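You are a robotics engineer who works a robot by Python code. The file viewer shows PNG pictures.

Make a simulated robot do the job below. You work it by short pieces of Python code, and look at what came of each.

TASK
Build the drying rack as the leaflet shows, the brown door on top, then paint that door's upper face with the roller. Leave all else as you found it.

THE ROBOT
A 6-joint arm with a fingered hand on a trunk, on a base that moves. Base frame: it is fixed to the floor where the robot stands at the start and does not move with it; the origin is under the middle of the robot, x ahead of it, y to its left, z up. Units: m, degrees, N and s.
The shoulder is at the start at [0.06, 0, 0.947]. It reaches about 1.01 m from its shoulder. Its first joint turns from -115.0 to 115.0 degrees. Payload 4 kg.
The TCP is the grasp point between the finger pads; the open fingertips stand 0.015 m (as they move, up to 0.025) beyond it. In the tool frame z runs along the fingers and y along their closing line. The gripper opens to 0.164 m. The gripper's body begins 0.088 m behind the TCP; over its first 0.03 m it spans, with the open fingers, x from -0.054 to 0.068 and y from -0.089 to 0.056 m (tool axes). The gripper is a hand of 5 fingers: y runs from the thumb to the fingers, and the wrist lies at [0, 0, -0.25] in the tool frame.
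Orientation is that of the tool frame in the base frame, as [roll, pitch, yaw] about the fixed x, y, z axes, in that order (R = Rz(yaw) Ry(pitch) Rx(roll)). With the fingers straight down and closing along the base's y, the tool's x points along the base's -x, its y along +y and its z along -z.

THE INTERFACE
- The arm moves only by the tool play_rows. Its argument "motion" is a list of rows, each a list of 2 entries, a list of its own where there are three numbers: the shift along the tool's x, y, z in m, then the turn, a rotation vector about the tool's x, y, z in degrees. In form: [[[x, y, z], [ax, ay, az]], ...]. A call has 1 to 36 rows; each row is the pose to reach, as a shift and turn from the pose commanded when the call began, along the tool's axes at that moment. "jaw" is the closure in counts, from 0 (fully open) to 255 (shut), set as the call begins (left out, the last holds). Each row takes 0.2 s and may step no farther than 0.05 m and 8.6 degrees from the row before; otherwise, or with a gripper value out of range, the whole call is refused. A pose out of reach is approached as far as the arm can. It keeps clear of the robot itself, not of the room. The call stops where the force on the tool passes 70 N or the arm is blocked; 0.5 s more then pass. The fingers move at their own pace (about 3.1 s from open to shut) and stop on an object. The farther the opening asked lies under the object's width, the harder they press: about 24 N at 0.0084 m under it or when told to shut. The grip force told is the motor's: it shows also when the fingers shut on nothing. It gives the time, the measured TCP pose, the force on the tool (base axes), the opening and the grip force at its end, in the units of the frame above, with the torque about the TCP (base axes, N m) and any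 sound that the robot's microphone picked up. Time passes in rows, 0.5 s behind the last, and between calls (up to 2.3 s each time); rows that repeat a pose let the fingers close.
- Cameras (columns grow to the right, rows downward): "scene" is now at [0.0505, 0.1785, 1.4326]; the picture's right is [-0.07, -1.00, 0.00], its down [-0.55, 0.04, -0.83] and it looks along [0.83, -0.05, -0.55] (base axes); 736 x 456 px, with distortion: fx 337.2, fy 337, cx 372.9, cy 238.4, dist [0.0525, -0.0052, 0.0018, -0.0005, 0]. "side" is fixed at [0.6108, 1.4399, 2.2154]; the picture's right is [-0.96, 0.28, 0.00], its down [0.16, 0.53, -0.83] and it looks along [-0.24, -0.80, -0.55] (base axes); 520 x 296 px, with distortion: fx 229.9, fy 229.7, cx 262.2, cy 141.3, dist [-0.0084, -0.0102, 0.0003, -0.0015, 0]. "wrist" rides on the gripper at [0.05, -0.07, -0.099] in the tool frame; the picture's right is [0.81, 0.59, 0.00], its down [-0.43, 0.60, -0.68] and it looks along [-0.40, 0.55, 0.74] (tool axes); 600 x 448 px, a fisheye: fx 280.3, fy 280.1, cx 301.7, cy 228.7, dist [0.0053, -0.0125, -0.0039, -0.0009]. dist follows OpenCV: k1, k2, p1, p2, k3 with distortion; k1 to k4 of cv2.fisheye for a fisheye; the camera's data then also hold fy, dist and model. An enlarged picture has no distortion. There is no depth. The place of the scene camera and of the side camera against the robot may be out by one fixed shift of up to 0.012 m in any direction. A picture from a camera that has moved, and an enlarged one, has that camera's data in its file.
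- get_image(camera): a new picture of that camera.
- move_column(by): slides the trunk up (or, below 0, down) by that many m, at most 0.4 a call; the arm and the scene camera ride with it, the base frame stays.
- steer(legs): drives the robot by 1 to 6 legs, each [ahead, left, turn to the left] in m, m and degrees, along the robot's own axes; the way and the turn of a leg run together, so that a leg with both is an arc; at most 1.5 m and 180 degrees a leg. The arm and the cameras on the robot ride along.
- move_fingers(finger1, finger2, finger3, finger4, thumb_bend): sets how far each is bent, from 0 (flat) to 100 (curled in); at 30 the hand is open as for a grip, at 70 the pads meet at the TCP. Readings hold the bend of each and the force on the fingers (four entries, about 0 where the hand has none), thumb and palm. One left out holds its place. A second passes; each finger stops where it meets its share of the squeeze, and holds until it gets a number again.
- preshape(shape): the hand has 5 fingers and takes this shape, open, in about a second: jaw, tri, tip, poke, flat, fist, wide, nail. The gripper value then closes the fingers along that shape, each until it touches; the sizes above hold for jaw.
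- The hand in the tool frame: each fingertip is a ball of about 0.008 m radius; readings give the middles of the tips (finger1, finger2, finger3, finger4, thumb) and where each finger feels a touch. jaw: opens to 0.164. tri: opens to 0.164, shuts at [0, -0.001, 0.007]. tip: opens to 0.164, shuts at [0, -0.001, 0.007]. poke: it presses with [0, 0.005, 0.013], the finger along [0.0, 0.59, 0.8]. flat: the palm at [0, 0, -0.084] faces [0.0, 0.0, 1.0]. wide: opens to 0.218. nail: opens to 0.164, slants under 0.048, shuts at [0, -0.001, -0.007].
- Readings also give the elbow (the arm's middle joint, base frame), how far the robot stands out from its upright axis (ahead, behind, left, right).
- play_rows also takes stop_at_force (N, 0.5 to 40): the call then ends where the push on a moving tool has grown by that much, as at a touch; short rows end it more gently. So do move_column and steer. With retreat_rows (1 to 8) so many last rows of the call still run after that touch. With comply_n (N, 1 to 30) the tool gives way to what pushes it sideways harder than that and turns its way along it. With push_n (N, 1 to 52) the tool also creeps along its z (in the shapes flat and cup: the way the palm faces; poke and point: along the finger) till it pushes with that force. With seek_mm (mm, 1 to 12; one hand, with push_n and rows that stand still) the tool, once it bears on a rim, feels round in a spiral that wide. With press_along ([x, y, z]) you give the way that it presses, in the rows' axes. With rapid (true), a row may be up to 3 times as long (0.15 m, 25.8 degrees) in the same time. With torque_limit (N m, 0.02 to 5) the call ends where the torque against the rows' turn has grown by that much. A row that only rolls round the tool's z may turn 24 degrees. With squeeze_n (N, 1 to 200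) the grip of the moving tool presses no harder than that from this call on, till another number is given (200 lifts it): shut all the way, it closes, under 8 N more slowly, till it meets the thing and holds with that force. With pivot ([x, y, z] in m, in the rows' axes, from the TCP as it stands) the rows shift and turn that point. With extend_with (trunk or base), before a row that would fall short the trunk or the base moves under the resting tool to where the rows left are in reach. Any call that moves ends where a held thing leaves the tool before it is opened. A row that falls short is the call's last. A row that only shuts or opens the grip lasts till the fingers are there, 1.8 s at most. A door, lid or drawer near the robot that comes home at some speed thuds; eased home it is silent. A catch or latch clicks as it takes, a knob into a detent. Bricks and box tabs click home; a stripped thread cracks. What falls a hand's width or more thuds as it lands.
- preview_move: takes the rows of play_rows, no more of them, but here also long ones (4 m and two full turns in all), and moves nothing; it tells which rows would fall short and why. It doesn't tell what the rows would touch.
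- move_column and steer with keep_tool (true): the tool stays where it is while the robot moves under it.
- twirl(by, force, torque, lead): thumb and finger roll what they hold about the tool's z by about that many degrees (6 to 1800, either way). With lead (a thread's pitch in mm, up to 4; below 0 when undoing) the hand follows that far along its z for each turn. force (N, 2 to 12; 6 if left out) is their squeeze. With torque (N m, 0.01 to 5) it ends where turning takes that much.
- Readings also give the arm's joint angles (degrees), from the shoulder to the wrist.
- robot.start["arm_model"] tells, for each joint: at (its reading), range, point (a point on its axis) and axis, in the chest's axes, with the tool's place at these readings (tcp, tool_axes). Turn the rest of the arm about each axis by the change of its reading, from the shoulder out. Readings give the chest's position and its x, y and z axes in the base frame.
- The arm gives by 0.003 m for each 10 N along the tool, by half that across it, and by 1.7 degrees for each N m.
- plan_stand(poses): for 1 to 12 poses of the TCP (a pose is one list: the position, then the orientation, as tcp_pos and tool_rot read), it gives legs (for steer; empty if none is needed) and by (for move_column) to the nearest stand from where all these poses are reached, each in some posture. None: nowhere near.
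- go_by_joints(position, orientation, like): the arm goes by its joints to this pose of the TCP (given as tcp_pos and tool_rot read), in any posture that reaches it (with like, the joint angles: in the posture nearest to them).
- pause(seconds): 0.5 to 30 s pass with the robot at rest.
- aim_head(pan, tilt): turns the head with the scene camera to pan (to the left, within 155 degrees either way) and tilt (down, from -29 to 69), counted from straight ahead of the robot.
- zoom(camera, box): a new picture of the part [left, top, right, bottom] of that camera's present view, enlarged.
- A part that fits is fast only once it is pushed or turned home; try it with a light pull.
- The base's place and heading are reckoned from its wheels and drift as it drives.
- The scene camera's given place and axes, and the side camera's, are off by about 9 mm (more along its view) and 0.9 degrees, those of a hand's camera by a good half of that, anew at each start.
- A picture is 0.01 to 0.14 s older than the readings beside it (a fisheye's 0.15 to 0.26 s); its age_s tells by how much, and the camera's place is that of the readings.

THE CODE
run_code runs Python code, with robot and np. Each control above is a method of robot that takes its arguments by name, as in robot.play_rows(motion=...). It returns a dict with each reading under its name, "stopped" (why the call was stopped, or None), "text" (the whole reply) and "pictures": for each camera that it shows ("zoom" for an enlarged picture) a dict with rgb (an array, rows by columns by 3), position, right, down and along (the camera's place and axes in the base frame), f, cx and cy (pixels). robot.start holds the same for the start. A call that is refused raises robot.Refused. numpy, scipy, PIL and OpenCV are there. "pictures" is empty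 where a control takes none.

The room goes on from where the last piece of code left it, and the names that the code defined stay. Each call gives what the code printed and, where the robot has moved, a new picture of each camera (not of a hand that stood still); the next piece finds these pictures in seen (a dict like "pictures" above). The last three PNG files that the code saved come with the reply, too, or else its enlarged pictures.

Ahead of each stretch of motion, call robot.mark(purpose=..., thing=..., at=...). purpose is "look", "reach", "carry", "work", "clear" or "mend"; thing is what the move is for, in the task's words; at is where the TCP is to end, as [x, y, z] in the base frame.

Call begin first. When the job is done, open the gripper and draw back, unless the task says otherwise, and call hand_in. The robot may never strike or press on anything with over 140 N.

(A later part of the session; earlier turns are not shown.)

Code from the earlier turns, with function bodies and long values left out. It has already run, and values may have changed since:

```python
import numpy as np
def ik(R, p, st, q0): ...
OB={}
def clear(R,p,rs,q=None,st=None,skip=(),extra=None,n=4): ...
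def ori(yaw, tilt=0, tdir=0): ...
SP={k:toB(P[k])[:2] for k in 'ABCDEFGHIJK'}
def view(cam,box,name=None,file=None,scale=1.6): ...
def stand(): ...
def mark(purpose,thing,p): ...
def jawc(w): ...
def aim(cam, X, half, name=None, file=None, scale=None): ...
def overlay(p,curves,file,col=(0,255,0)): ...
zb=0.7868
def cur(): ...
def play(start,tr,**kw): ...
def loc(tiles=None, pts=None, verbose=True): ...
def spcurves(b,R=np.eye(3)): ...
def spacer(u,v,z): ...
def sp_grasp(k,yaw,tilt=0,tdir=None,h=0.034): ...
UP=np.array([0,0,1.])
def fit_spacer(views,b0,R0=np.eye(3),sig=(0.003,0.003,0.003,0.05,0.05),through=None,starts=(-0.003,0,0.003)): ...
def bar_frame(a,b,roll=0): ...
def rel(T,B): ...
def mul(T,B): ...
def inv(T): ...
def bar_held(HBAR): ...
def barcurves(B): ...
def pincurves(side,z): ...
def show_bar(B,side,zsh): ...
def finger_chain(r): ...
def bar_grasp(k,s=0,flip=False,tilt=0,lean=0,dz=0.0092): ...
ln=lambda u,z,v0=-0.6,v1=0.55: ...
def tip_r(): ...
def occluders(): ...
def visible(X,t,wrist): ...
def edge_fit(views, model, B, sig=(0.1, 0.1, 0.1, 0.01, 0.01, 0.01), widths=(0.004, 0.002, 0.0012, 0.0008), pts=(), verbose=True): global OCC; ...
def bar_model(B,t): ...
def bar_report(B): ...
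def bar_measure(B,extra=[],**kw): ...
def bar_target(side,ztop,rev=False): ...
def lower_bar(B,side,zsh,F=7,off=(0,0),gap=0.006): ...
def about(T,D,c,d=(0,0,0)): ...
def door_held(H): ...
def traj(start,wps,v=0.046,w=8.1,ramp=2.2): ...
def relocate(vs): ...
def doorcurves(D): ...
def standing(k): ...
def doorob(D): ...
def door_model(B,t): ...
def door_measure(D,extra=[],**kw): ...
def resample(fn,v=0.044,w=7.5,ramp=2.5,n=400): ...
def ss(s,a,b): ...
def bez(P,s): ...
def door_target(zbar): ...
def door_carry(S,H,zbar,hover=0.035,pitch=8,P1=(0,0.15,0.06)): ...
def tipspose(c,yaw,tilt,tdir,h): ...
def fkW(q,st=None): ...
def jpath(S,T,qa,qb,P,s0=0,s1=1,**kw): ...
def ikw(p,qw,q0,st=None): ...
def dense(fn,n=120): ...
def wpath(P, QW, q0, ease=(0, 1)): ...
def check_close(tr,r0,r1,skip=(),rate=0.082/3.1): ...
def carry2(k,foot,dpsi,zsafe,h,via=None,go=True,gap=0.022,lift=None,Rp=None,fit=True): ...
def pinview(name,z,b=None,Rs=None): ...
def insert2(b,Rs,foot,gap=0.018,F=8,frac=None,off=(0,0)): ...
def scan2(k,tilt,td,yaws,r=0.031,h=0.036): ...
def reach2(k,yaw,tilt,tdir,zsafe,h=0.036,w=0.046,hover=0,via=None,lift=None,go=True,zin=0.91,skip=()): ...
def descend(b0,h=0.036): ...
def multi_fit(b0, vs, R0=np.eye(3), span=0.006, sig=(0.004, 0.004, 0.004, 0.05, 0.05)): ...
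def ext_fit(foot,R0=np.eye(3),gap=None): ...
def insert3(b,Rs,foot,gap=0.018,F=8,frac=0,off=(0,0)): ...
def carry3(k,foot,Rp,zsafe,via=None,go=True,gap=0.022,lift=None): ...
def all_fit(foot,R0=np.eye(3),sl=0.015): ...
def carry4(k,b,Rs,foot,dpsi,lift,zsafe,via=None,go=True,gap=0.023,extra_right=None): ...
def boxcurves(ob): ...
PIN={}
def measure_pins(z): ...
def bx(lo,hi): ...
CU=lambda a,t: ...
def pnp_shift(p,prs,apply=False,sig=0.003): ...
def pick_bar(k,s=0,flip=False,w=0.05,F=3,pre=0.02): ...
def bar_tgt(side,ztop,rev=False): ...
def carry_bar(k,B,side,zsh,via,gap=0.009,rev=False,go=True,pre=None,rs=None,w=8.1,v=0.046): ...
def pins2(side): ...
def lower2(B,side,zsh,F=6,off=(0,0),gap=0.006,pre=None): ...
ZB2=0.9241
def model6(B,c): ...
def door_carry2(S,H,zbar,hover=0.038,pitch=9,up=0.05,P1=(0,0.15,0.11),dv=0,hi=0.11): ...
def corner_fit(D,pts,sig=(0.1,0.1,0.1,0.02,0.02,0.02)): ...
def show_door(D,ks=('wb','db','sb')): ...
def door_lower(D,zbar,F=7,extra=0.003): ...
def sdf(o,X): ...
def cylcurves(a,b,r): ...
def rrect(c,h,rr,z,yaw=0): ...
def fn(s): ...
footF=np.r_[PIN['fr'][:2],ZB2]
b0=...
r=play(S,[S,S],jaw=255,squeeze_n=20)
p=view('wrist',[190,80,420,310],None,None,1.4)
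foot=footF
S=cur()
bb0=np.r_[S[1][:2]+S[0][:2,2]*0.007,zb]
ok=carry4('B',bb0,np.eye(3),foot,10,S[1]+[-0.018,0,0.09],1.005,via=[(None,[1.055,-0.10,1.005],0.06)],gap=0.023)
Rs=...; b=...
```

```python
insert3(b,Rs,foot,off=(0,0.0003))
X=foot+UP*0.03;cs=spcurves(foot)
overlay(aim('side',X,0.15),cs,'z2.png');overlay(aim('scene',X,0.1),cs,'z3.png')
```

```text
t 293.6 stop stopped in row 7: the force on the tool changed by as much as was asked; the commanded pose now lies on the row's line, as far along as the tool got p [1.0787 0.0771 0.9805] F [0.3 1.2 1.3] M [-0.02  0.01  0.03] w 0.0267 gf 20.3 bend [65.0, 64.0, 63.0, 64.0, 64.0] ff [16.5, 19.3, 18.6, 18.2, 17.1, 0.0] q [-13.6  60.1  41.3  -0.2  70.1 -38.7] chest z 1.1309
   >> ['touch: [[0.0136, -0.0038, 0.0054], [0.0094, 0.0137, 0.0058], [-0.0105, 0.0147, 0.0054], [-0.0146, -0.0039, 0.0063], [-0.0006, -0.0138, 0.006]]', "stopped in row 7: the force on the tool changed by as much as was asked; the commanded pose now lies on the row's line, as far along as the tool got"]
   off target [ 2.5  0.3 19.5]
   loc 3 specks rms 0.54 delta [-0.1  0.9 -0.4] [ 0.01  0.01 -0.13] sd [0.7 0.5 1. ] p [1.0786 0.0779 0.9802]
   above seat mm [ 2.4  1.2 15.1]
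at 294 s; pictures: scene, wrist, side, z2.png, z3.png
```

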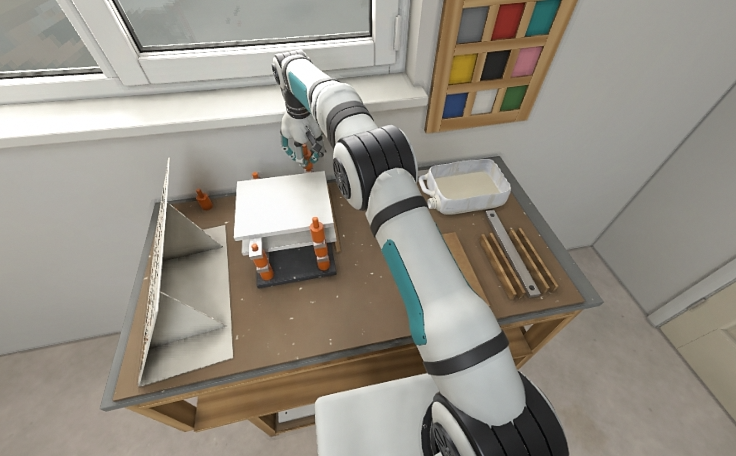

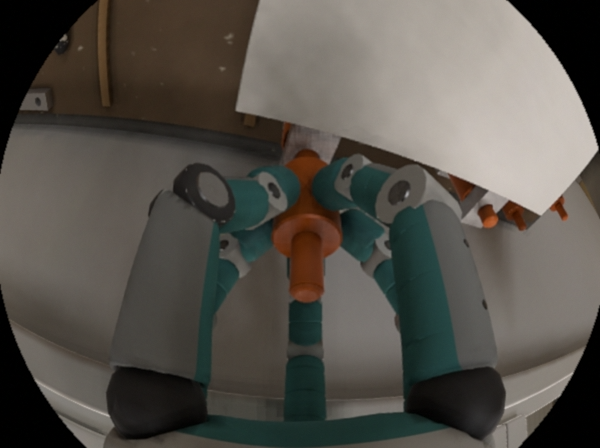

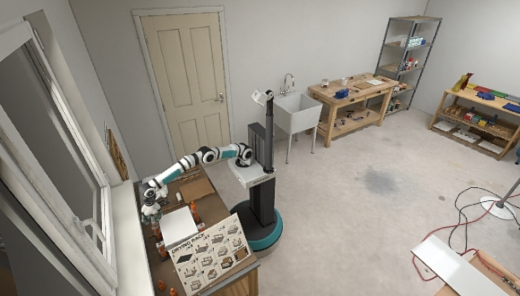

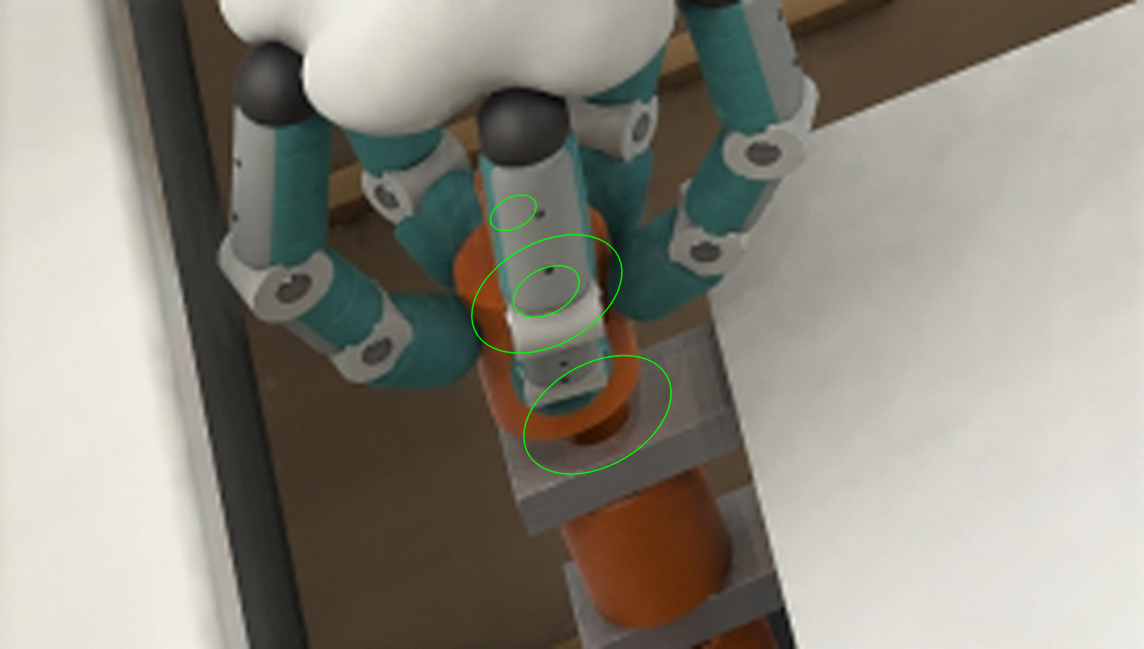

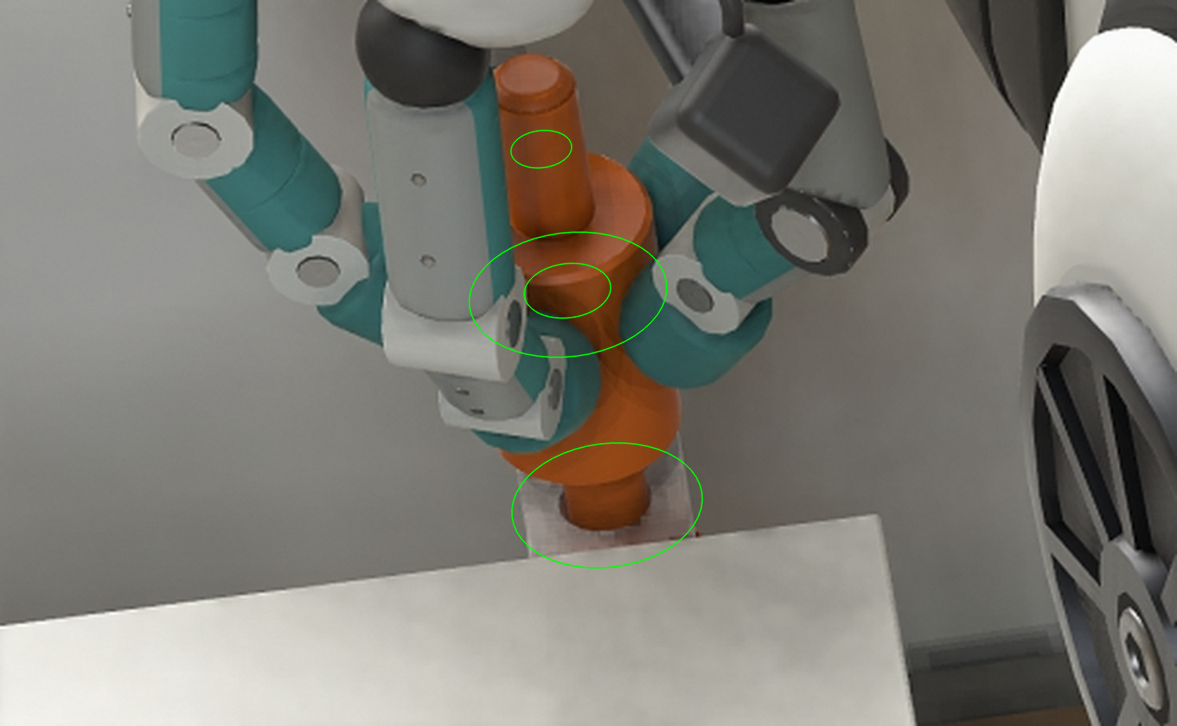

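```python
b,Rs=all_fit(foot,Rs)
b2,Rs2=fit_spacer([aim('side',foot+UP*0.04,0.15),aim('scene',foot+UP*0.04,0.1)],b,Rs,sig=(0.003,0.003,0.002,0.02,0.02));print((b2-foot)*1000)
```

```text
fit 606 [154, 42, 150] base [1.0836 0.0797 0.9396] lean deg [-4.6 -0.9]
  tips-foot [ 3.2  1.1 15.6] fit-foot [ 4.1  1.4 15.5]
  fit 391 [48, 157] base [1.0837 0.0795 0.9391] lean deg [-4.6 -0.8]
[ 4.1071  1.1727 14.9907]
at 294 s; pictures: z1.png, z2.png, z3.png
```

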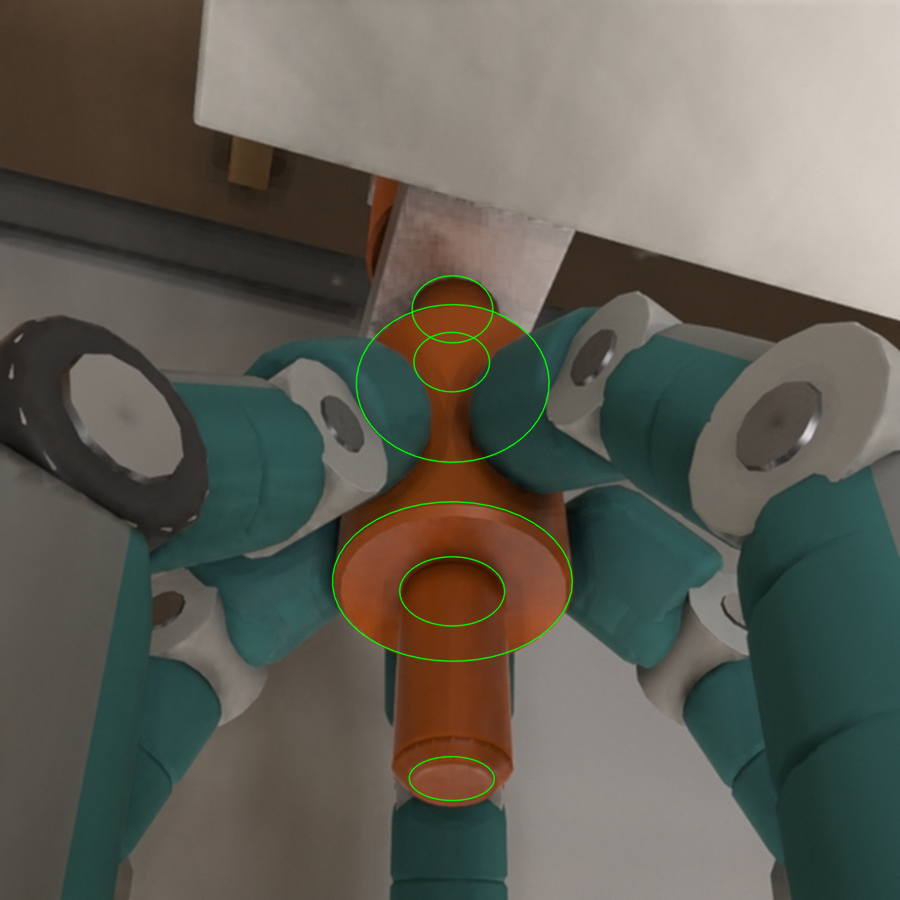

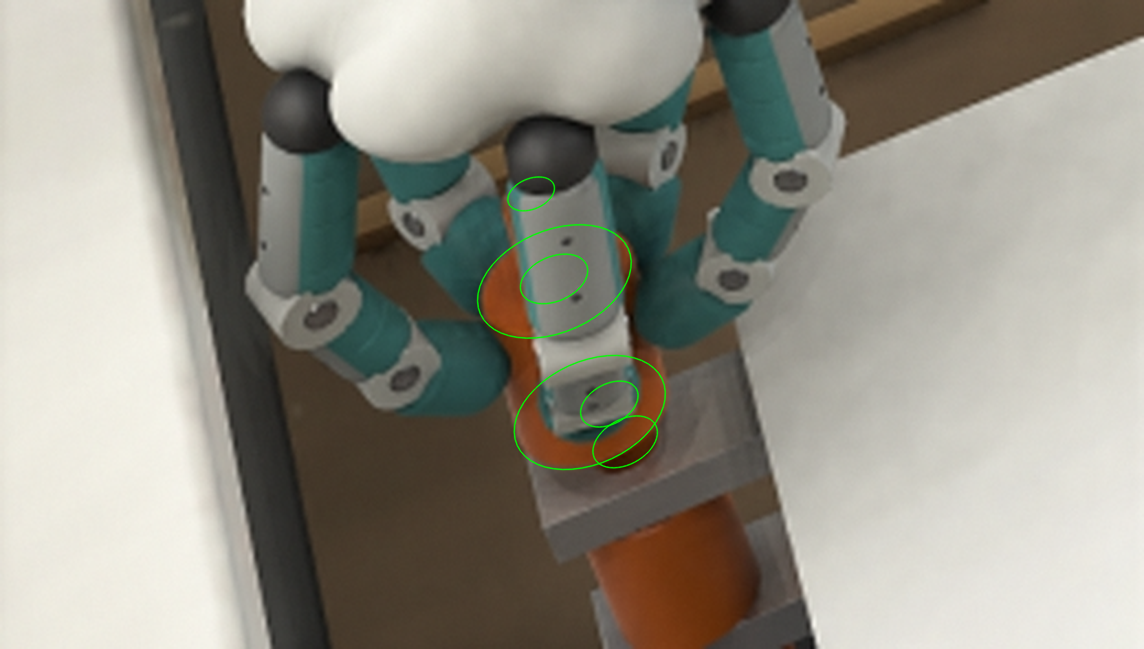

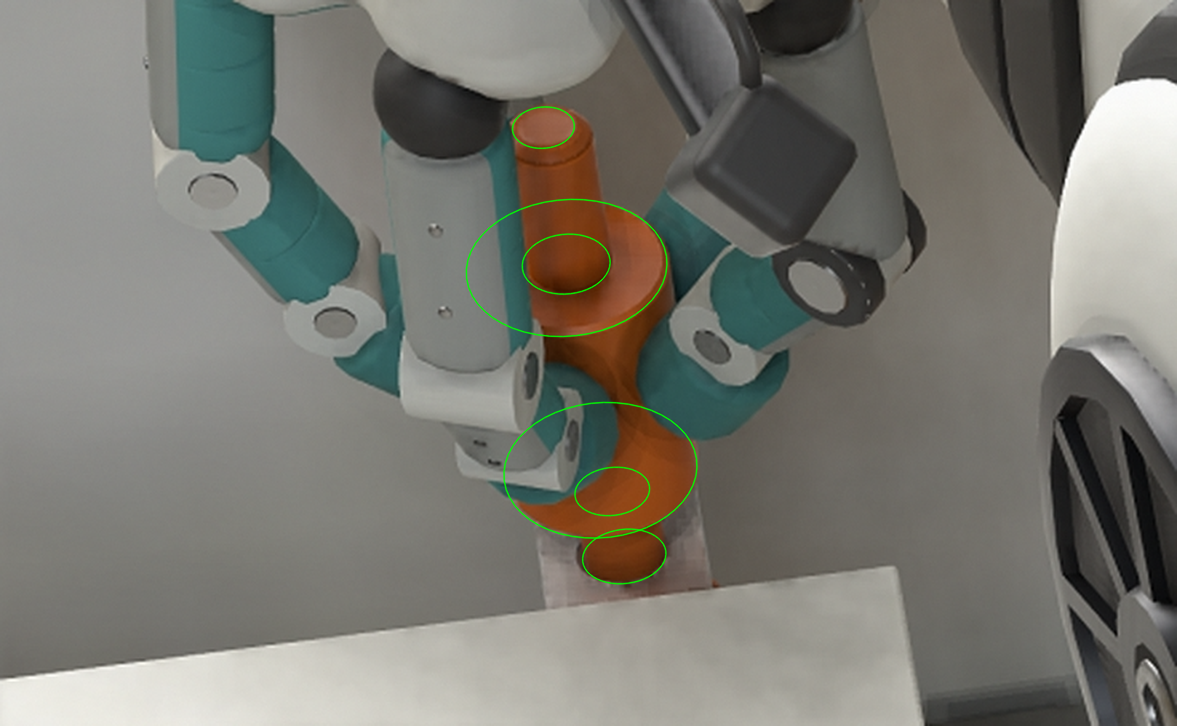

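```python
mark('mend','spacer',cur()[1]-[0.004,0.001,0.015])
insert3(b,Rs,foot,off=(-0.0005,0))
X=foot+UP*0.03;cs=spcurves(foot)
overlay(aim('side',X,0.15),cs,'z2.png');overlay(aim('scene',X,0.1),cs,'z3.png')
```

```text
t 296.0 stop stopped in row 8: the force on the tool changed by as much as was asked; the commanded pose now lies on the row's line, as far along as the tool got p [1.0739 0.0757 0.9672] F [1.7 0.5 2.4] M [-0.05 -0.03  0.02] w 0.0267 gf 19.9 bend [65.0, 63.0, 63.0, 65.0, 64.0] ff [16.1, 19.6, 19.9, 18.7, 17.1, 0.0] q [-13.6  59.1  45.1  -0.3  67.3 -38.6] chest z 1.1309
   >> ['touch: [[0.0136, -0.0032, 0.0054], [0.009, 0.0149, 0.0059], [-0.01, 0.0153, 0.005], [-0.0151, -0.0035, 0.0062], [-0.0003, -0.0134, 0.006]]', "stopped in row 8: the force on the tool changed by as much as was asked; the commanded pose now lies on the row's line, as far along as the tool got"]
   off target [-0.1 -0.9  6.5]
   loc 3 specks rms 0.62 delta [-0.3  0.7 -0.3] [-0.02  0.02 -0.05] sd [0.6 0.5 1. ] p [1.0736 0.0764 0.9669]
   above seat mm [-0.4 -0.2  2.2]
at 296 s; pictures: scene, wrist, side, z2.png, z3.png
```

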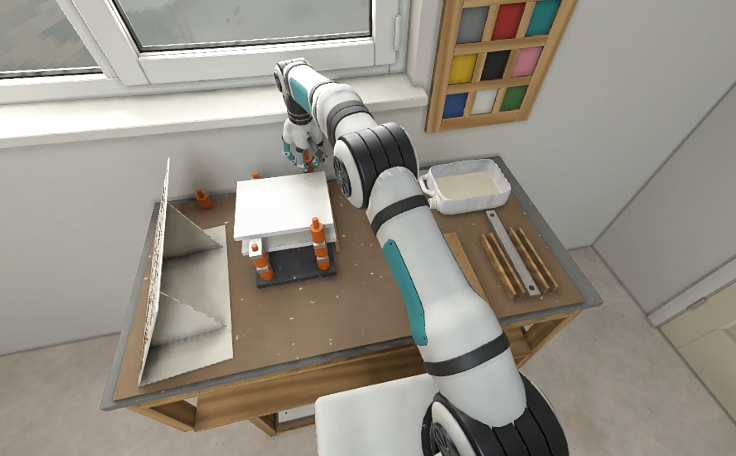

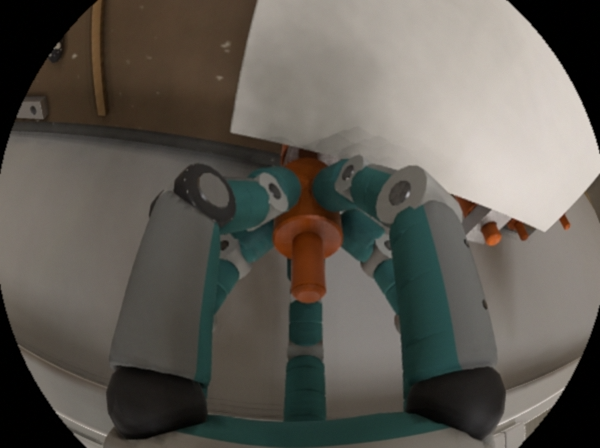

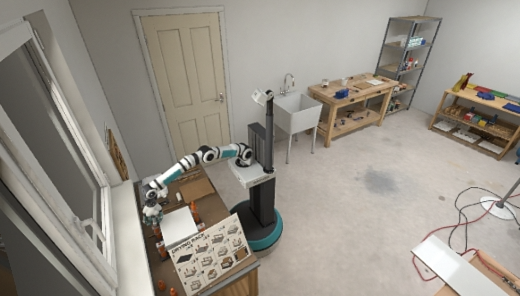

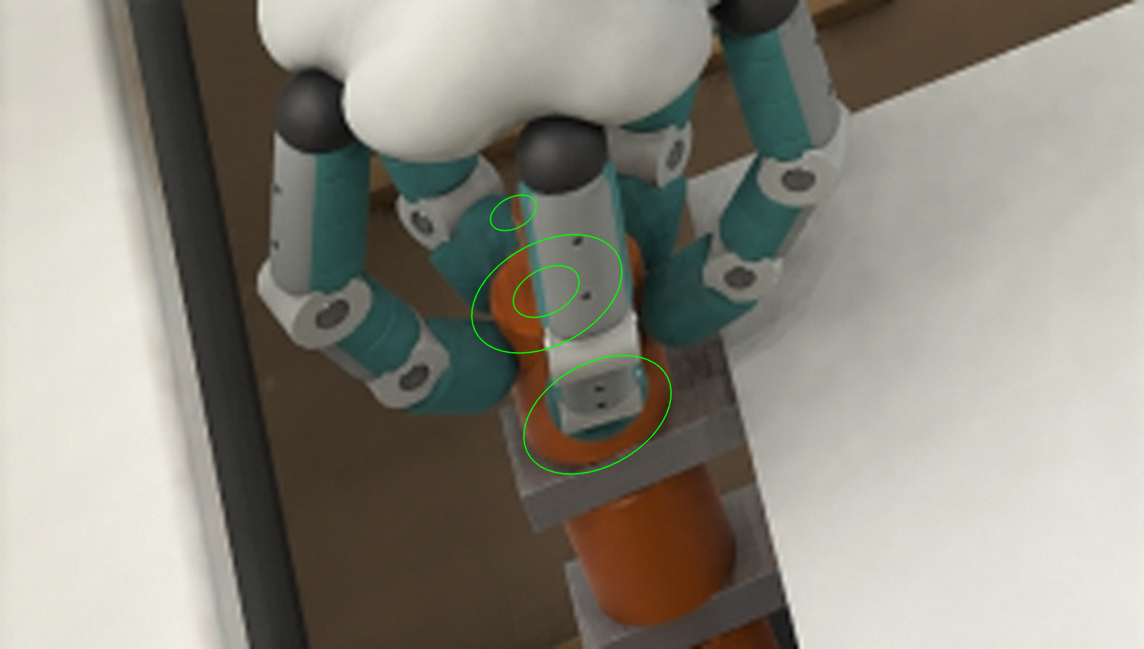

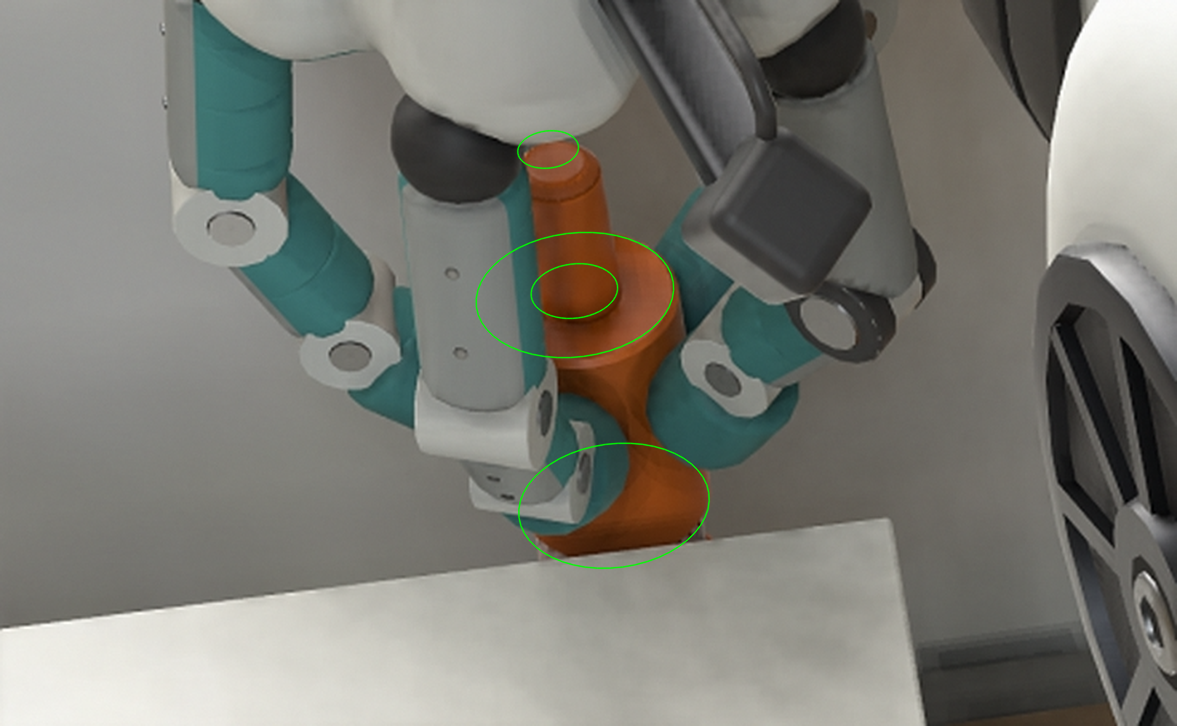

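```python
OB['fr3']=spacer(footF[0],footF[1],ZB2)
st0=stand()
import time
t0=time.time()
for sv in (0.40,0.50):
    st=(st0[0],sv,0.0,st0[3]);o=[]
    for tilt in (14,18,22):
        for td in (-70,-55,-40,-25,0):
            for yaw in range(-120,61,12):
                Rg,pg=sp_grasp('K',yaw,tilt,td,0.033);q,e=ik(Rg,pg,st,[0,60,50,0,60,-90-yaw])
                if e>0.01: continue
                c=clear(Rg,pg,0.031,q,st,skip=('K','bench'));o.append((c[0][0],tilt,td,yaw,c[:2],q.round(0)))
    o.sort(key=lambda x:-x[0]);print(sv)
    for t in (14,18,22):
        for x in [x for x in o if x[1]==t][:3]: print('  ',x)
print(time.time()-t0)
```

```text
0.4
   (0.0081, 14, -40, -120, [(0.0081, 'sill', 'body'), (0.0094, 'wall', 'f2')], array([ -4.,  79.,  30., -11.,  62.,  38.]))
   (0.0081, 14, -40, -108, [(0.0081, 'sill', 'body'), (0.0113, 'leaf', 'cam')], array([ -4.,  79.,  30., -11.,  62.,  26.]))
   (0.0081, 14, -40, -48, [(0.0081, 'sill', 'body'), (0.0094, 'wall', 'f3')], array([ -4.,  79.,  30., -11.,  62., -34.]))
   (0.0131, 18, -40, -36, [(0.0131, 'leaf', 'body'), (0.0144, 'wall', 'f3')], array([ -5.,  75.,  39., -15.,  55., -42.]))
   (0.0131, 18, -40, 36, [(0.0131, 'leaf', 'body'), (0.0144, 'wall', 'f4')], array([  -5.,   75.,   39.,  -15.,   55., -113.]))
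   (0.0122, 18, -40, -120, [(0.0122, 'wall', 'f2'), (0.0131, 'leaf', 'body')], array([ -5.,  74.,  39., -15.,  55.,  43.]))
   (0.013, 22, -55, 36, [(0.013, 'wall', 'f4'), (0.0165, 'sill', 'arm')], array([  -7.,   78.,   32.,  -22.,   61., -109.]))
   (0.0128, 22, -55, -108, [(0.0128, 'leaf', 'cam'), (0.013, 'wall', 'f2')], array([ -7.,  78.,  32., -22.,  61.,  35.]))
   (0.0109, 22, -55, -120, [(0.0109, 'wall', 'f2'), (0.0135, 'L', 'f5')], array([ -7.,  78.,  32., -22.,  61.,  47.]))
0.5
   (0.0081, 14, -40, -120, [(0.0081, 'sill', 'body'), (0.0094, 'wall', 'f2')], array([ 4., 79., 30., -9., 60., 30.]))
   (0.0081, 14, -40, -108, [(0.0081, 'sill', 'body'), (0.0113, 'leaf', 'cam')], array([ 4., 79., 30., -9., 60., 18.]))
   (0.0081, 14, -40, -48, [(0.0081, 'sill', 'body'), (0.0094, 'wall', 'f3')], array([  4.,  79.,  30.,  -9.,  60., -42.]))
   (0.0131, 18, -40, -36, [(0.0131, 'leaf', 'body'), (0.0144, 'wall', 'f3')], array([  3.,  74.,  40., -14.,  52., -50.]))
   (0.0131, 18, -40, 36, [(0.0131, 'leaf', 'body'), (0.0144, 'wall', 'f4')], array([   3.,   74.,   40.,  -14.,   52., -122.]))
   (0.0122, 18, -40, -120, [(0.0122, 'wall', 'f2'), (0.0131, 'leaf', 'body')], array([  3.,  74.,  40., -14.,  52.,  34.]))
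   (0.013, 22, -55, 36, [(0.013, 'wall', 'f4'), (0.0166, 'sill', 'body')], array([   1.,   76.,   36.,  -21.,   56., -116.]))
   (0.0128, 22, -55, -108, [(0.0128, 'leaf', 'cam'), (0.013, 'wall', 'f2')], array([  1.,  76.,  36., -22.,  56.,  28.]))
   (0.0109, 22, -55, -120, [(0.0109, 'wall', 'f2'), (0.0135, 'L', 'f5')], array([  1.,  76.,  36., -22.,  56.,  40.]))
46.85864996910095
at 296 s; pictures: none, as the robot has not moved
```

```python
stL=(st0[0],0.42,0.0,st0[3]);o=[]
footFL=np.r_[PIN['fl'][:2],ZB2]
for tilt in (5,8,11):
    for td in (-70,-50,-30,-10):
        for yaw in range(-120,61,12):
            Rg,pg=sp_grasp('L',yaw,tilt,td,0.033);q,e=ik(Rg,pg,stL,[0,60,50,0,60,-90-yaw])
            if e>0.01: continue
            c=clear(Rg,pg,0.031,q,stL,skip=('L','bench'));o.append((c[0][0],tilt,td,yaw,c[:2],q.round(0)))
o.sort(key=lambda x:-x[0])
for t in (5,8,11):
    for x in [x for x in o if x[1]==t][:5]: print('  ',x)
print(OB['leaf'])
```

```text
(-0.0018, 5, -70, -120, [(-0.0018, 'leaf', 'f5'), (0.0205, 'sill', 'arm')], array([-7., 76., 35., -5., 68., 39.]))
   (-0.0018, 5, -70, -48, [(-0.0018, 'leaf', 'f1'), (0.0204, 'sill', 'arm')], array([ -7.,  76.,  35.,  -5.,  68., -33.]))
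   (-0.0018, 5, -70, 24, [(-0.0018, 'leaf', 'f2'), (0.0204, 'sill', 'arm')], array([  -7.,   76.,   35.,   -5.,   68., -105.]))
   (-0.0028, 5, -70, -60, [(-0.0028, 'leaf', 'f5'), (0.0204, 'sill', 'arm')], array([ -7.,  76.,  35.,  -5.,  68., -21.]))
   (-0.0028, 5, -70, 12, [(-0.0028, 'leaf', 'f1'), (0.0204, 'sill', 'arm')], array([ -7.,  76.,  35.,  -5.,  68., -93.]))
   (-0.0021, 8, -70, -120, [(-0.0021, 'leaf', 'f5'), (0.0242, 'K', 'f3')], array([-8., 75., 37., -9., 67., 41.]))
   (-0.0021, 8, -70, -48, [(-0.0021, 'leaf', 'f1'), (0.0241, 'sill', 'arm')], array([ -8.,  75.,  37.,  -9.,  67., -31.]))
   (-0.0021, 8, -70, 24, [(-0.0021, 'leaf', 'f2'), (0.0241, 'sill', 'arm')], array([  -8.,   75.,   37.,   -8.,   67., -103.]))
   (-0.004, 8, -50, -120, [(-0.004, 'leaf', 'body'), (0.0245, 'K', 'f3')], array([-8., 71., 44., -8., 61., 41.]))
   (-0.004, 8, -50, -48, [(-0.004, 'leaf', 'body'), (0.0245, 'K', 'f4')], array([ -8.,  71.,  44.,  -8.,  61., -31.]))
   (-0.0024, 11, -70, -120, [(-0.0024, 'leaf', 'f5'), (0.0257, 'K', 'f3')], array([ -9.,  74.,  39., -12.,  66.,  44.]))
   (-0.0024, 11, -70, -48, [(-0.0024, 'leaf', 'f1'), (0.0257, 'K', 'f4')], array([ -9.,  74.,  39., -12.,  66., -28.]))
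   (-0.0024, 11, -70, 24, [(-0.0024, 'leaf', 'f2'), (0.0257, 'K', 'f5')], array([  -9.,   74.,   39.,  -12.,   66., -100.]))
   (-0.0053, 11, -50, -120, [(-0.0053, 'leaf', 'body'), (0.0258, 'K', 'f3')], array([ -8.,  69.,  48., -11.,  58.,  44.]))
   (-0.0053, 11, -50, -48, [(-0.0053, 'leaf', 'body'), (0.0258, 'K', 'f4')], array([ -8.,  69.,  47., -11.,  58., -28.]))
('u', [('b', array([0.8206, 0.4469, 0.922 ]), array([[ 0.9953, -0.0456, -0.0858],
       [ 0.0971,  0.4978,  0.8619],
       [ 0.0034, -0.8661,  0.4998]]), array([0.2085, 0.1504, 0.004 ])), ('b', array([0.826 , 0.4252, 0.7891]), array([[ 0.9954, -0.0958,  0.    ],
       [ 0.0958,  0.9954,  0.    ],
       [ 0.    ,  0.    ,  1.    ]]), array([0.21 , 0.093, 0.003])), ('b', array([0.7   , 0.405 , 0.8069]), array([[ 0.9954, -0.0958,  0.    ],
       [ 0.0958,  0.9954,  0.    ],
       [ 0.    ,  0.    ,  1.    ]]), array([0.004, 0.075, 0.02 ])), ('b', array([0.951 , 0.43  , 0.8069]), array([[ 0.9954, -0.0958,  0.    ],
       [ 0.0958,  0.9954,  0.    ],
       [ 0.    ,  0.    ,  1.    ]]), array([0.004, 0.075, 0.02 ])), ('b', array([0.7   , 0.395 , 0.8869]), array([[ 0.9954, -0.0958,  0.    ],
       [ 0.0958,  0.9954,  0.    ],
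       [ 0.    ,  0.    ,  1.    ]]), array([0.004, 0.055, 0.1  ])), ('b', array([0.951 , 0.42  , 0.8869]), array([[ 0.9954, -0.0958,  0.    ],
       [ 0.0958,  0.9954,  0.    ],
       [ 0.    ,  0.    ,  1.    ]]), array([0.004, 0.055, 0.1  ]))])
at 296 s; pictures: none, as the robot has not moved
```

```python
cs=boxcurves(OB['leaf'][1][0])+spcurves(np.r_[SP['K'],zb])+spcurves(np.r_[SP['L'],zb])
overlay(aim('side',np.array([1.05,0.45,0.9]),0.22),cs,'z1.png');overlay(aim('scene',np.array([1.05,0.45,0.9]),0.2),cs,'z2.png')
o=[]
for tilt in (0,8,14,20,26):
    for td in ((-110,-90,-75,-60) if tilt else (0,)):
        best=[]
        for yaw in range(-84,-11,4):
            Rg,pg=sp_grasp('L',yaw,tilt,td,0.033)
            c=clear(Rg,pg,0.030,skip=('L','bench'));best.append((c[0][0],yaw,c[:2]))
        best.sort(key=lambda x:-x[0]);y=best[0][1];Rg,pg=sp_grasp('L',y,tilt,td,0.033)
        q,e=ik(Rg,pg,(st0[0],0.5,0,st0[3]),[0,60,50,0,60,-90-y])
        print(tilt,td,best[0],round(e,3),q.round(0))
```

```text
0 0 (-0.0005, -60, [(-0.0005, 'leaf', 'body'), (0.0151, 'sill', 'body')]) 0.0 [  1.  77.  33.  -0.  70. -31.]
8 -110 (0.0043, -52, [(0.0043, 'sill', 'body'), (0.0051, 'leaf', 'f1')]) 0.098 [ -2.  85.  17.  -8.  81. -35.]
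8 -90 (0.0033, -52, [(0.0033, 'leaf', 'f5'), (0.0151, 'sill', 'body')]) 0.0 [ -2.  77.  33.  -8.  71. -33.]
8 -75 (0.0003, -52, [(0.0003, 'leaf', 'f5'), (0.0233, 'sill', 'body')]) 0.0 [ -2.  73.  39.  -9.  66. -33.]
8 -60 (-0.002, -52, [(-0.002, 'leaf', 'body'), (0.0263, 'K', 'f4')]) 0.0 [ -2.  71.  44.  -8.  61. -33.]
14 -110 (-0.0033, -68, [(-0.0033, 'sill', 'body'), (-0.0028, 'leaf', 'f5')]) 6.33 [ -3.  85.  18. -13.  81. -16.]
14 -90 (0.0016, -52, [(0.0016, 'leaf', 'f5'), (0.0154, 'sill', 'body')]) 0.0 [ -4.  78.  31. -15.  72. -29.]
14 -75 (-0.0017, -48, [(-0.0017, 'leaf', 'f1'), (0.0278, 'K', 'f4')]) 0.0 [ -4.  72.  43. -15.  63. -32.]
14 -60 (-0.0046, -48, [(-0.0046, 'leaf', 'f5'), (0.0281, 'K', 'f4')]) 0.0 [ -3.  68.  50. -15.  56. -31.]
20 -110 (-0.009, -76, [(-0.009, 'sill', 'body'), (-0.007, 'leaf', 'f5')]) 13.112 [ -5.  85.  20. -18.  81.  -6.]
20 -90 (0.0012, -48, [(0.0012, 'leaf', 'f1'), (0.0165, 'sill', 'body')]) 0.0 [ -6.  80.  28. -21.  75. -30.]
20 -75 (-0.0029, -48, [(-0.0029, 'leaf', 'f5'), (0.0311, 'K', 'f4')]) 0.0 [ -6.  72.  45. -22.  62. -26.]
20 -60 (-0.0074, -44, [(-0.0074, 'leaf', 'f1'), (0.031, 'K', 'f4')]) 0.0 [ -5.  66.  55. -23.  53. -28.]
26 -110 (-0.0104, -84, [(-0.0104, 'sill', 'body'), (-0.0072, 'leaf', 'f5')]) 20.392 [ -7.  84.  21. -23.  81.   5.]
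26 -90 (0.0013, -48, [(0.0013, 'leaf', 'f1'), (0.0191, 'sill', 'body')]) 0.0 [ -8.  84.  24. -26.  78. -28.]
26 -75 (-0.0048, -48, [(-0.0048, 'leaf', 'f5'), (0.0348, 'K', 'f4')]) 0.0 [ -8.  72.  46. -29.  62. -20.]
26 -60 (-0.0099, -40, [(-0.0099, 'leaf', 'f1'), (0.0347, 'K', 'f4')]) 0.0 [ -7.  65.  58. -32.  50. -24.]
at 296 s; pictures: z1.png, z2.png
```

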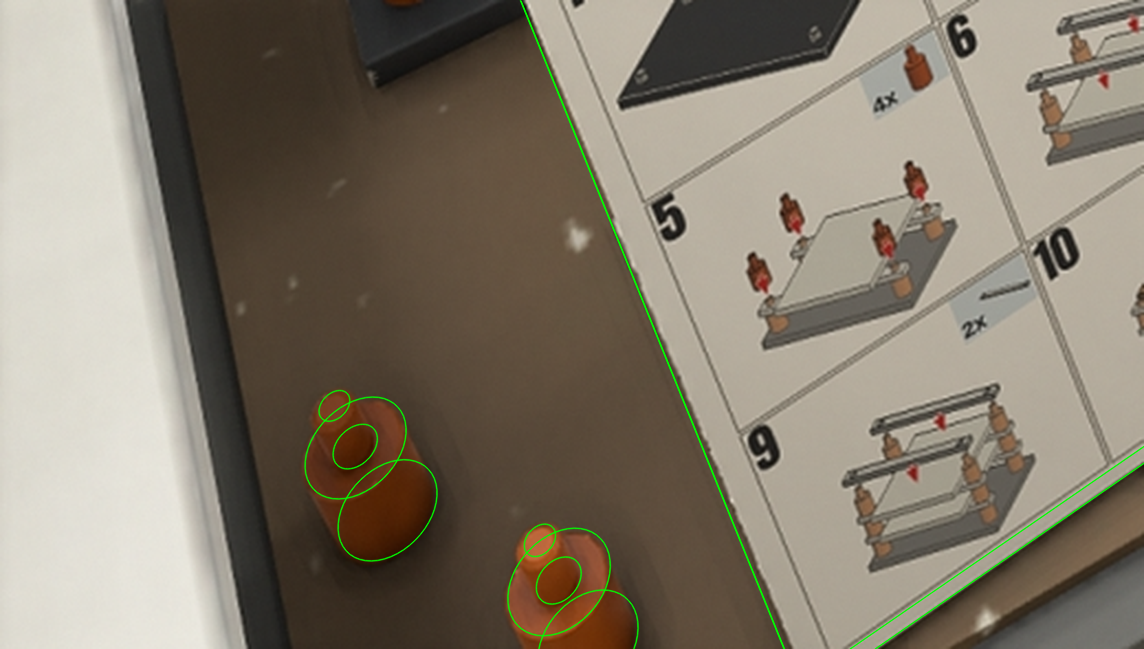

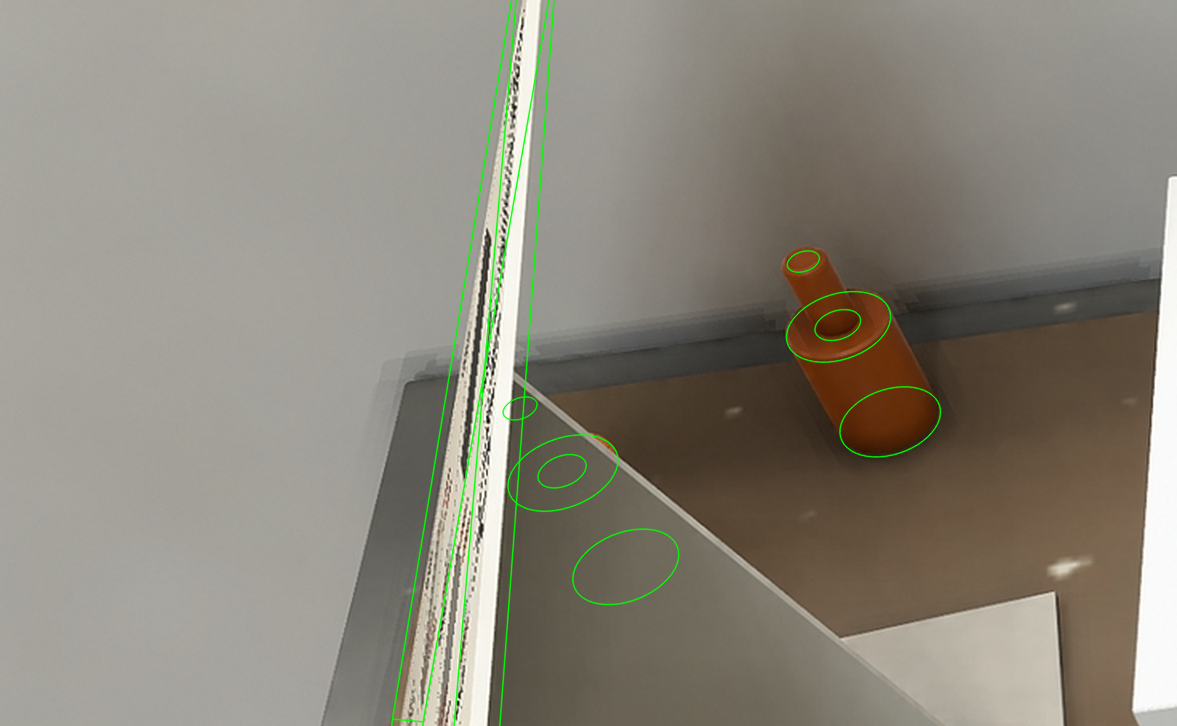

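```python
stL=(st0[0],0.45,st0[2],st0[3])
SP['L']=SP['L']+[0.0007,0.0003];SP['K']=SP['K']+[0.0007,0.0003]
o=[]
for tilt in (5,8,11):
    for td in (-102,-96,-90):
        for yaw in range(-60,-43,4):
            Rg,pg=sp_grasp('L',yaw,tilt,td,0.034);pg=pg+[0.002,0,0]
            q,e=ik(Rg,pg,stL,[0,60,50,0,60,-90-yaw]);c=clear(Rg,pg,0.030,q,stL,skip=('L','bench'));o.append((c[0][0],tilt,td,yaw,c[:3],q.round(0),round(e,2)))
o.sort(key=lambda x:-x[0])
for x in o[:8]: print(x)
```

```text
(0.0065, 8, -96, -52, [(0.0065, 'leaf', 'f5'), (0.0067, 'sill', 'arm'), (0.023, 'K', 'f4')], array([ -6.,  83.,  22.,  -8.,  77., -30.]), np.float64(0.0))
(0.0063, 5, -102, -52, [(0.0063, 'leaf', 'f1'), (0.0065, 'sill', 'arm'), (0.0204, 'K', 'f4')], array([ -5.,  82.,  23.,  -5.,  77., -32.]), np.float64(0.0))
(0.006, 5, -96, -52, [(0.006, 'leaf', 'f1'), (0.0087, 'sill', 'arm'), (0.0208, 'K', 'f4')], array([ -5.,  80.,  26.,  -5.,  75., -32.]), np.float64(0.0))
(0.0056, 5, -90, -52, [(0.0056, 'leaf', 'f1'), (0.011, 'sill', 'arm'), (0.0212, 'K', 'f4')], array([ -5.,  79.,  28.,  -5.,  73., -32.]), np.float64(0.0))
(0.0055, 5, -102, -56, [(0.0055, 'leaf', 'f5'), (0.0065, 'sill', 'arm'), (0.0224, 'K', 'f4')], array([ -5.,  82.,  23.,  -5.,  77., -28.]), np.float64(0.0))
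(0.0055, 8, -90, -52, [(0.0055, 'leaf', 'f5'), (0.0103, 'sill', 'arm'), (0.0236, 'K', 'f4')], array([ -6.,  80.,  27.,  -8.,  74., -30.]), np.float64(0.0))
(0.0053, 11, -96, -52, [(0.0053, 'sill', 'arm'), (0.0062, 'leaf', 'f5'), (0.0253, 'K', 'f4')], array([ -7.,  86.,  15., -11.,  81., -29.]), np.float64(0.18))
(0.0049, 5, -96, -56, [(0.0049, 'leaf', 'f5'), (0.0087, 'sill', 'arm'), (0.0228, 'K', 'f4')], array([ -5.,  80.,  26.,  -5.,  75., -28.]), np.float64(0.0))
at 296 s; pictures: none, as the robot has not moved
```

```python
o=[]
for tilt in (6,12,18):
    for td in (-90,-75,-60):
        for yaw in range(-60,-39,4):
            Rg,pg=sp_grasp('L',yaw,tilt,td,0.06)
            q,e=ik(Rg,pg,stL,[0,60,50,0,60,-90-yaw]);c=clear(Rg,pg,0.023,q,stL,skip=('L','bench'));o.append((c[0][0],tilt,td,yaw,c[:3],q.round(0),round(e,2)))
o.sort(key=lambda x:-x[0])
for x in o[:5]: print(x)
Rg,pg=sp_grasp('L',-52,6,-88,0.034);pg=pg+[0.002,0,0]
A=(ori(-52,10,-40),np.array([1.03,0.53,1.11]))
tr=traj(A,[(Rg,[1.058,0.512,0.96],0.05),(Rg,pg+[-0.003,0.006,0.045],0.02,0.03),(Rg,pg,0,0.02)])
q=ik(*A,stL,[0,60,50,0,60,-38])[0]
for T in [A]+tr:
    q,e=ik(*T,stL,q);print(T[1].round(3),q.round(0),round(e,2),clear(*T,0.03,q,stL,skip=('bench',))[:3])
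```

```text
(0.0069, 6, -90, -44, [(0.0069, 'leaf', 'f1'), (0.0144, 'sill', 'body'), (0.0357, 'K', 'f4')], array([ -5.,  75.,  31.,  -6.,  74., -39.]), np.float64(0.0))
(0.0064, 12, -90, -44, [(0.0064, 'leaf', 'f5'), (0.0144, 'sill', 'body'), (0.0395, 'K', 'f4')], array([ -7.,  77.,  29., -12.,  76., -36.]), np.float64(0.0))
(0.0058, 18, -90, -44, [(0.0058, 'leaf', 'f5'), (0.0135, 'sill', 'arm'), (0.0426, 'K', 'f4')], array([ -9.,  80.,  24., -18.,  79., -33.]), np.float64(0.0))
(0.0057, 18, -90, -40, [(0.0057, 'leaf', 'f1'), (0.0135, 'sill', 'arm'), (0.0424, 'K', 'f4')], array([ -9.,  80.,  24., -18.,  79., -37.]), np.float64(0.0))
(0.0052, 6, -75, -44, [(0.0052, 'leaf', 'f5'), (0.02, 'sill', 'body'), (0.0362, 'K', 'f4')], array([ -5.,  73.,  37.,  -6.,  70., -39.]), np.float64(0.0))
[1.03 0.53 1.11] [ -9.  42.  55.  -8.  77. -27.] 0.0 [(0.0657, 'sill', 'f3'), (0.1046, 'wall', 'f3'), (0.1052, 'leaf', 'f4')]
[1.032 0.529 1.101] [ -9.  43.  54.  -8.  76. -28.] 0.0 [(0.0595, 'sill', 'f3'), (0.0994, 'leaf', 'f4'), (0.1025, 'wall', 'f3')]
[1.037 0.526 1.073] [ -9.  46.  53.  -7.  76. -28.] 0.0 [(0.0448, 'sill', 'f3'), (0.0836, 'leaf', 'f4'), (0.0964, 'wall', 'f3')]
[1.045 0.521 1.032] [ -8.  51.  51.  -7.  75. -28.] 0.0 [(0.0263, 'sill', 'f3'), (0.0619, 'leaf', 'f4'), (0.0873, 'wall', 'f3')]
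[1.052 0.516 0.99 ] [ -7.  56.  47.  -6.  76. -29.] 0.0 [(0.0216, 'sill', 'f3'), (0.0427, 'leaf', 'f5'), (0.0781, 'wall', 'f3')]
[1.06  0.51  0.954] [ -7.  61.  43.  -6.  76. -30.] 0.0 [(0.0201, 'leaf', 'f5'), (0.0223, 'sill', 'body'), (0.0701, 'wall', 'f3')]
[1.066 0.505 0.925] [ -6.  65.  40.  -6.  75. -30.] 0.0 [(0.0015, 'leaf', 'f5'), (0.0205, 'sill', 'body'), (0.0512, 'L', 't3')]
[1.073 0.5   0.898] [ -6.  69.  37.  -6.  74. -30.] 0.0 [(-0.0077, 'leaf', 'f5'), (0.0218, 'sill', 'body'), (0.0264, 'L', 't4')]
[1.077 0.496 0.877] [ -6.  72.  34.  -6.  74. -31.] 0.0 [(-0.007, 'leaf', 'f5'), (0.0116, 'L', 't4'), (0.0176, 'sill', 'body')]
[1.079 0.494 0.861] [ -5.  75.  32.  -6.  74. -31.] 0.0 [(-0.0019, 'leaf', 'f5'), (0.0105, 'L', 't4'), (0.0153, 'sill', 'body')]
[1.081 0.492 0.844] [ -5.  77.  31.  -6.  73. -31.] 0.0 [(0.0021, 'leaf', 'f5'), (0.0043, 'L', 't5'), (0.0143, 'sill', 'body')]
[1.081 0.49  0.832] [ -5.  78.  30.  -6.  73. -31.] 0.0 [(0.0033, 'L', 't5'), (0.0049, 'leaf', 'f5'), (0.012, 'sill', 'arm')]
[1.082 0.489 0.828] [ -5.  79.  29.  -6.  73. -31.] 0.0 [(0.0034, 'L', 't5'), (0.0056, 'leaf', 'f1'), (0.0117, 'sill', 'arm')]
at 296 s; pictures: none, as the robot has not moved
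```

```python
from scipy.optimize import minimize
OBfull=dict(OB)
def only(keys):
    return tuple(k for k in OB if k not in keys)
sk=only(['leaf','sill','wall','L','K'])
Rg,pg=sp_grasp('L',-52,6,-88,0.034);pg=pg+[0.002,0,0]
qL=ik(Rg,pg,stL,[0,70,30,0,70,-32])[0]
def best_at(z,v,R=Rg):
    o=[]
    for u in np.arange(1.05,1.095,0.002):
        p=np.array([u,v,z]);q,e=ik(R,p,stL,qL);c=clear(R,p,0.03,q,stL,skip=sk);o.append((c[0][0],round(u,3),round(e,2)))
    return max(o)
for z in (0.96,0.93,0.91,0.895,0.882,0.868,0.85):
    print(z,[ (v,)+best_at(z,v) for v in ((0.492,0.51,0.53,0.55) if z>0.87 else (0.489,0.493))])
```

```text
0.96 [(0.492, 0.0087, np.float64(1.072), np.float64(0.0)), (0.51, 0.0235, np.float64(1.05), np.float64(0.0)), (0.53, 0.0305, np.float64(1.05), np.float64(0.0)), (0.55, 0.0305, np.float64(1.05), np.float64(0.0))]
0.93 [(0.492, 0.0034, np.float64(1.082), np.float64(0.0)), (0.51, 0.011, np.float64(1.074), np.float64(0.0)), (0.53, 0.0258, np.float64(1.05), np.float64(0.0)), (0.55, 0.0335, np.float64(1.05), np.float64(0.0))]
0.91 [(0.492, 0.0024, np.float64(1.088), np.float64(0.57)), (0.51, 0.0079, np.float64(1.082), np.float64(0.0)), (0.53, 0.0171, np.float64(1.072), np.float64(0.0)), (0.55, 0.033, np.float64(1.05), np.float64(0.0))]
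0.895 [(0.492, 0.0048, np.float64(1.092), np.float64(1.53)), (0.51, 0.0071, np.float64(1.088), np.float64(0.59)), (0.53, 0.0159, np.float64(1.08), np.float64(0.0)), (0.55, 0.0256, np.float64(1.07), np.float64(0.0))]
0.882 [(0.492, 0.0047, np.float64(1.09), np.float64(0.01)), (0.51, 0.0047, np.float64(1.09), np.float64(0.97)), (0.53, 0.0123, np.float64(1.082), np.float64(0.0)), (0.55, 0.0209, np.float64(1.072), np.float64(0.0))]
0.868 [(0.489, 0.0063, np.float64(1.088), np.float64(0.0)), (0.493, 0.0054, np.float64(1.088), np.float64(0.0))]
0.85 [(0.489, 0.0044, np.float64(1.084), np.float64(0.0)), (0.493, 0.0051, np.float64(1.086), np.float64(0.0))]
at 296 s; pictures: none, as the robot has not moved
```

```python
def oriv(yaw,tu,tv):
    t=np.hypot(tu,tv);return ori(yaw,t,np.degrees(np.arctan2(tv,tu)))
def cl2(R,p,r=0.03):
    q,e=ik(R,p,stL,qL);c=clear(R,p,r,q,stL,skip=sk)
    return min(x[0]+(0.004 if x[1]=='L' else 0) for x in c)-e*0.01,c[:3],q
t0=time.time()
for z,v in [(0.828,0.489),(0.845,0.490),(0.865,0.492),(0.882,0.497),(0.888,0.515),(0.90,0.535)]:
    f=lambda x:-cl2(oriv(x[3],x[1],x[2]),np.array([x[0]/1000+1.08,v,z]))[0]+2e-5*abs(x[2]+6)+2e-5*abs(x[3]+52)
    s=minimize(f,[4,2,-6,-52],method='Nelder-Mead',options=dict(maxfev=90,initial_simplex=np.array([4,2,-6,-52])+np.vstack([np.zeros(4),np.diag([4,3,3,5])])))
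    x=s.x;c=cl2(oriv(x[3],x[1],x[2]),np.array([x[0]/1000+1.08,v,z]));print(z,v,x.round(1),c[1],c[2].round(0))
print(time.time()-t0)
```

```text
0.828 0.489 [  2.3  -0.8  -5.1 -53.5] [(0.003, 'L', 't1'), (0.007, 'sill', 'arm'), (0.0071, 'leaf', 'f5')] [ -5.  82.  24.  -5.  76. -31.]
0.845 0.49 [  2.7  -0.8  -2.8 -49.2] [(0.004, 'L', 't5'), (0.008, 'leaf', 'f5'), (0.008, 'sill', 'body')] [ -4.  79.  25.  -3.  77. -36.]
0.865 0.492 [  7.7   1.9  -7.3 -40.4] [(0.0074, 'L', 't5'), (0.0114, 'leaf', 'f1'), (0.0129, 'sill', 'body')] [ -6.  75.  31.  -8.  73. -42.]
0.882 0.497 [  9.1   3.   -7.  -34.7] [(0.0114, 'L', 't5'), (0.0154, 'leaf', 'f5'), (0.0154, 'sill', 'body')] [ -6.  72.  34.  -8.  72. -47.]
0.888 0.515 [ 42.3  20.  -13.7 -35.5] [(0.0216, 'L', 't5'), (0.0242, 'sill', 'body'), (0.0244, 'wall', 'f3')] [-10.  64.  52. -22.  49. -32.]
0.9 0.535 [ 21.3  18.7 -45.3 -48.6] [(0.0366, 'L', 't1'), (0.0405, 'leaf', 'f5'), (0.0405, 'wall', 'f3')] [-21.  77.  35. -51.  75.  -4.]
17.590295553207397
at 296 s; pictures: none, as the robot has not moved
```

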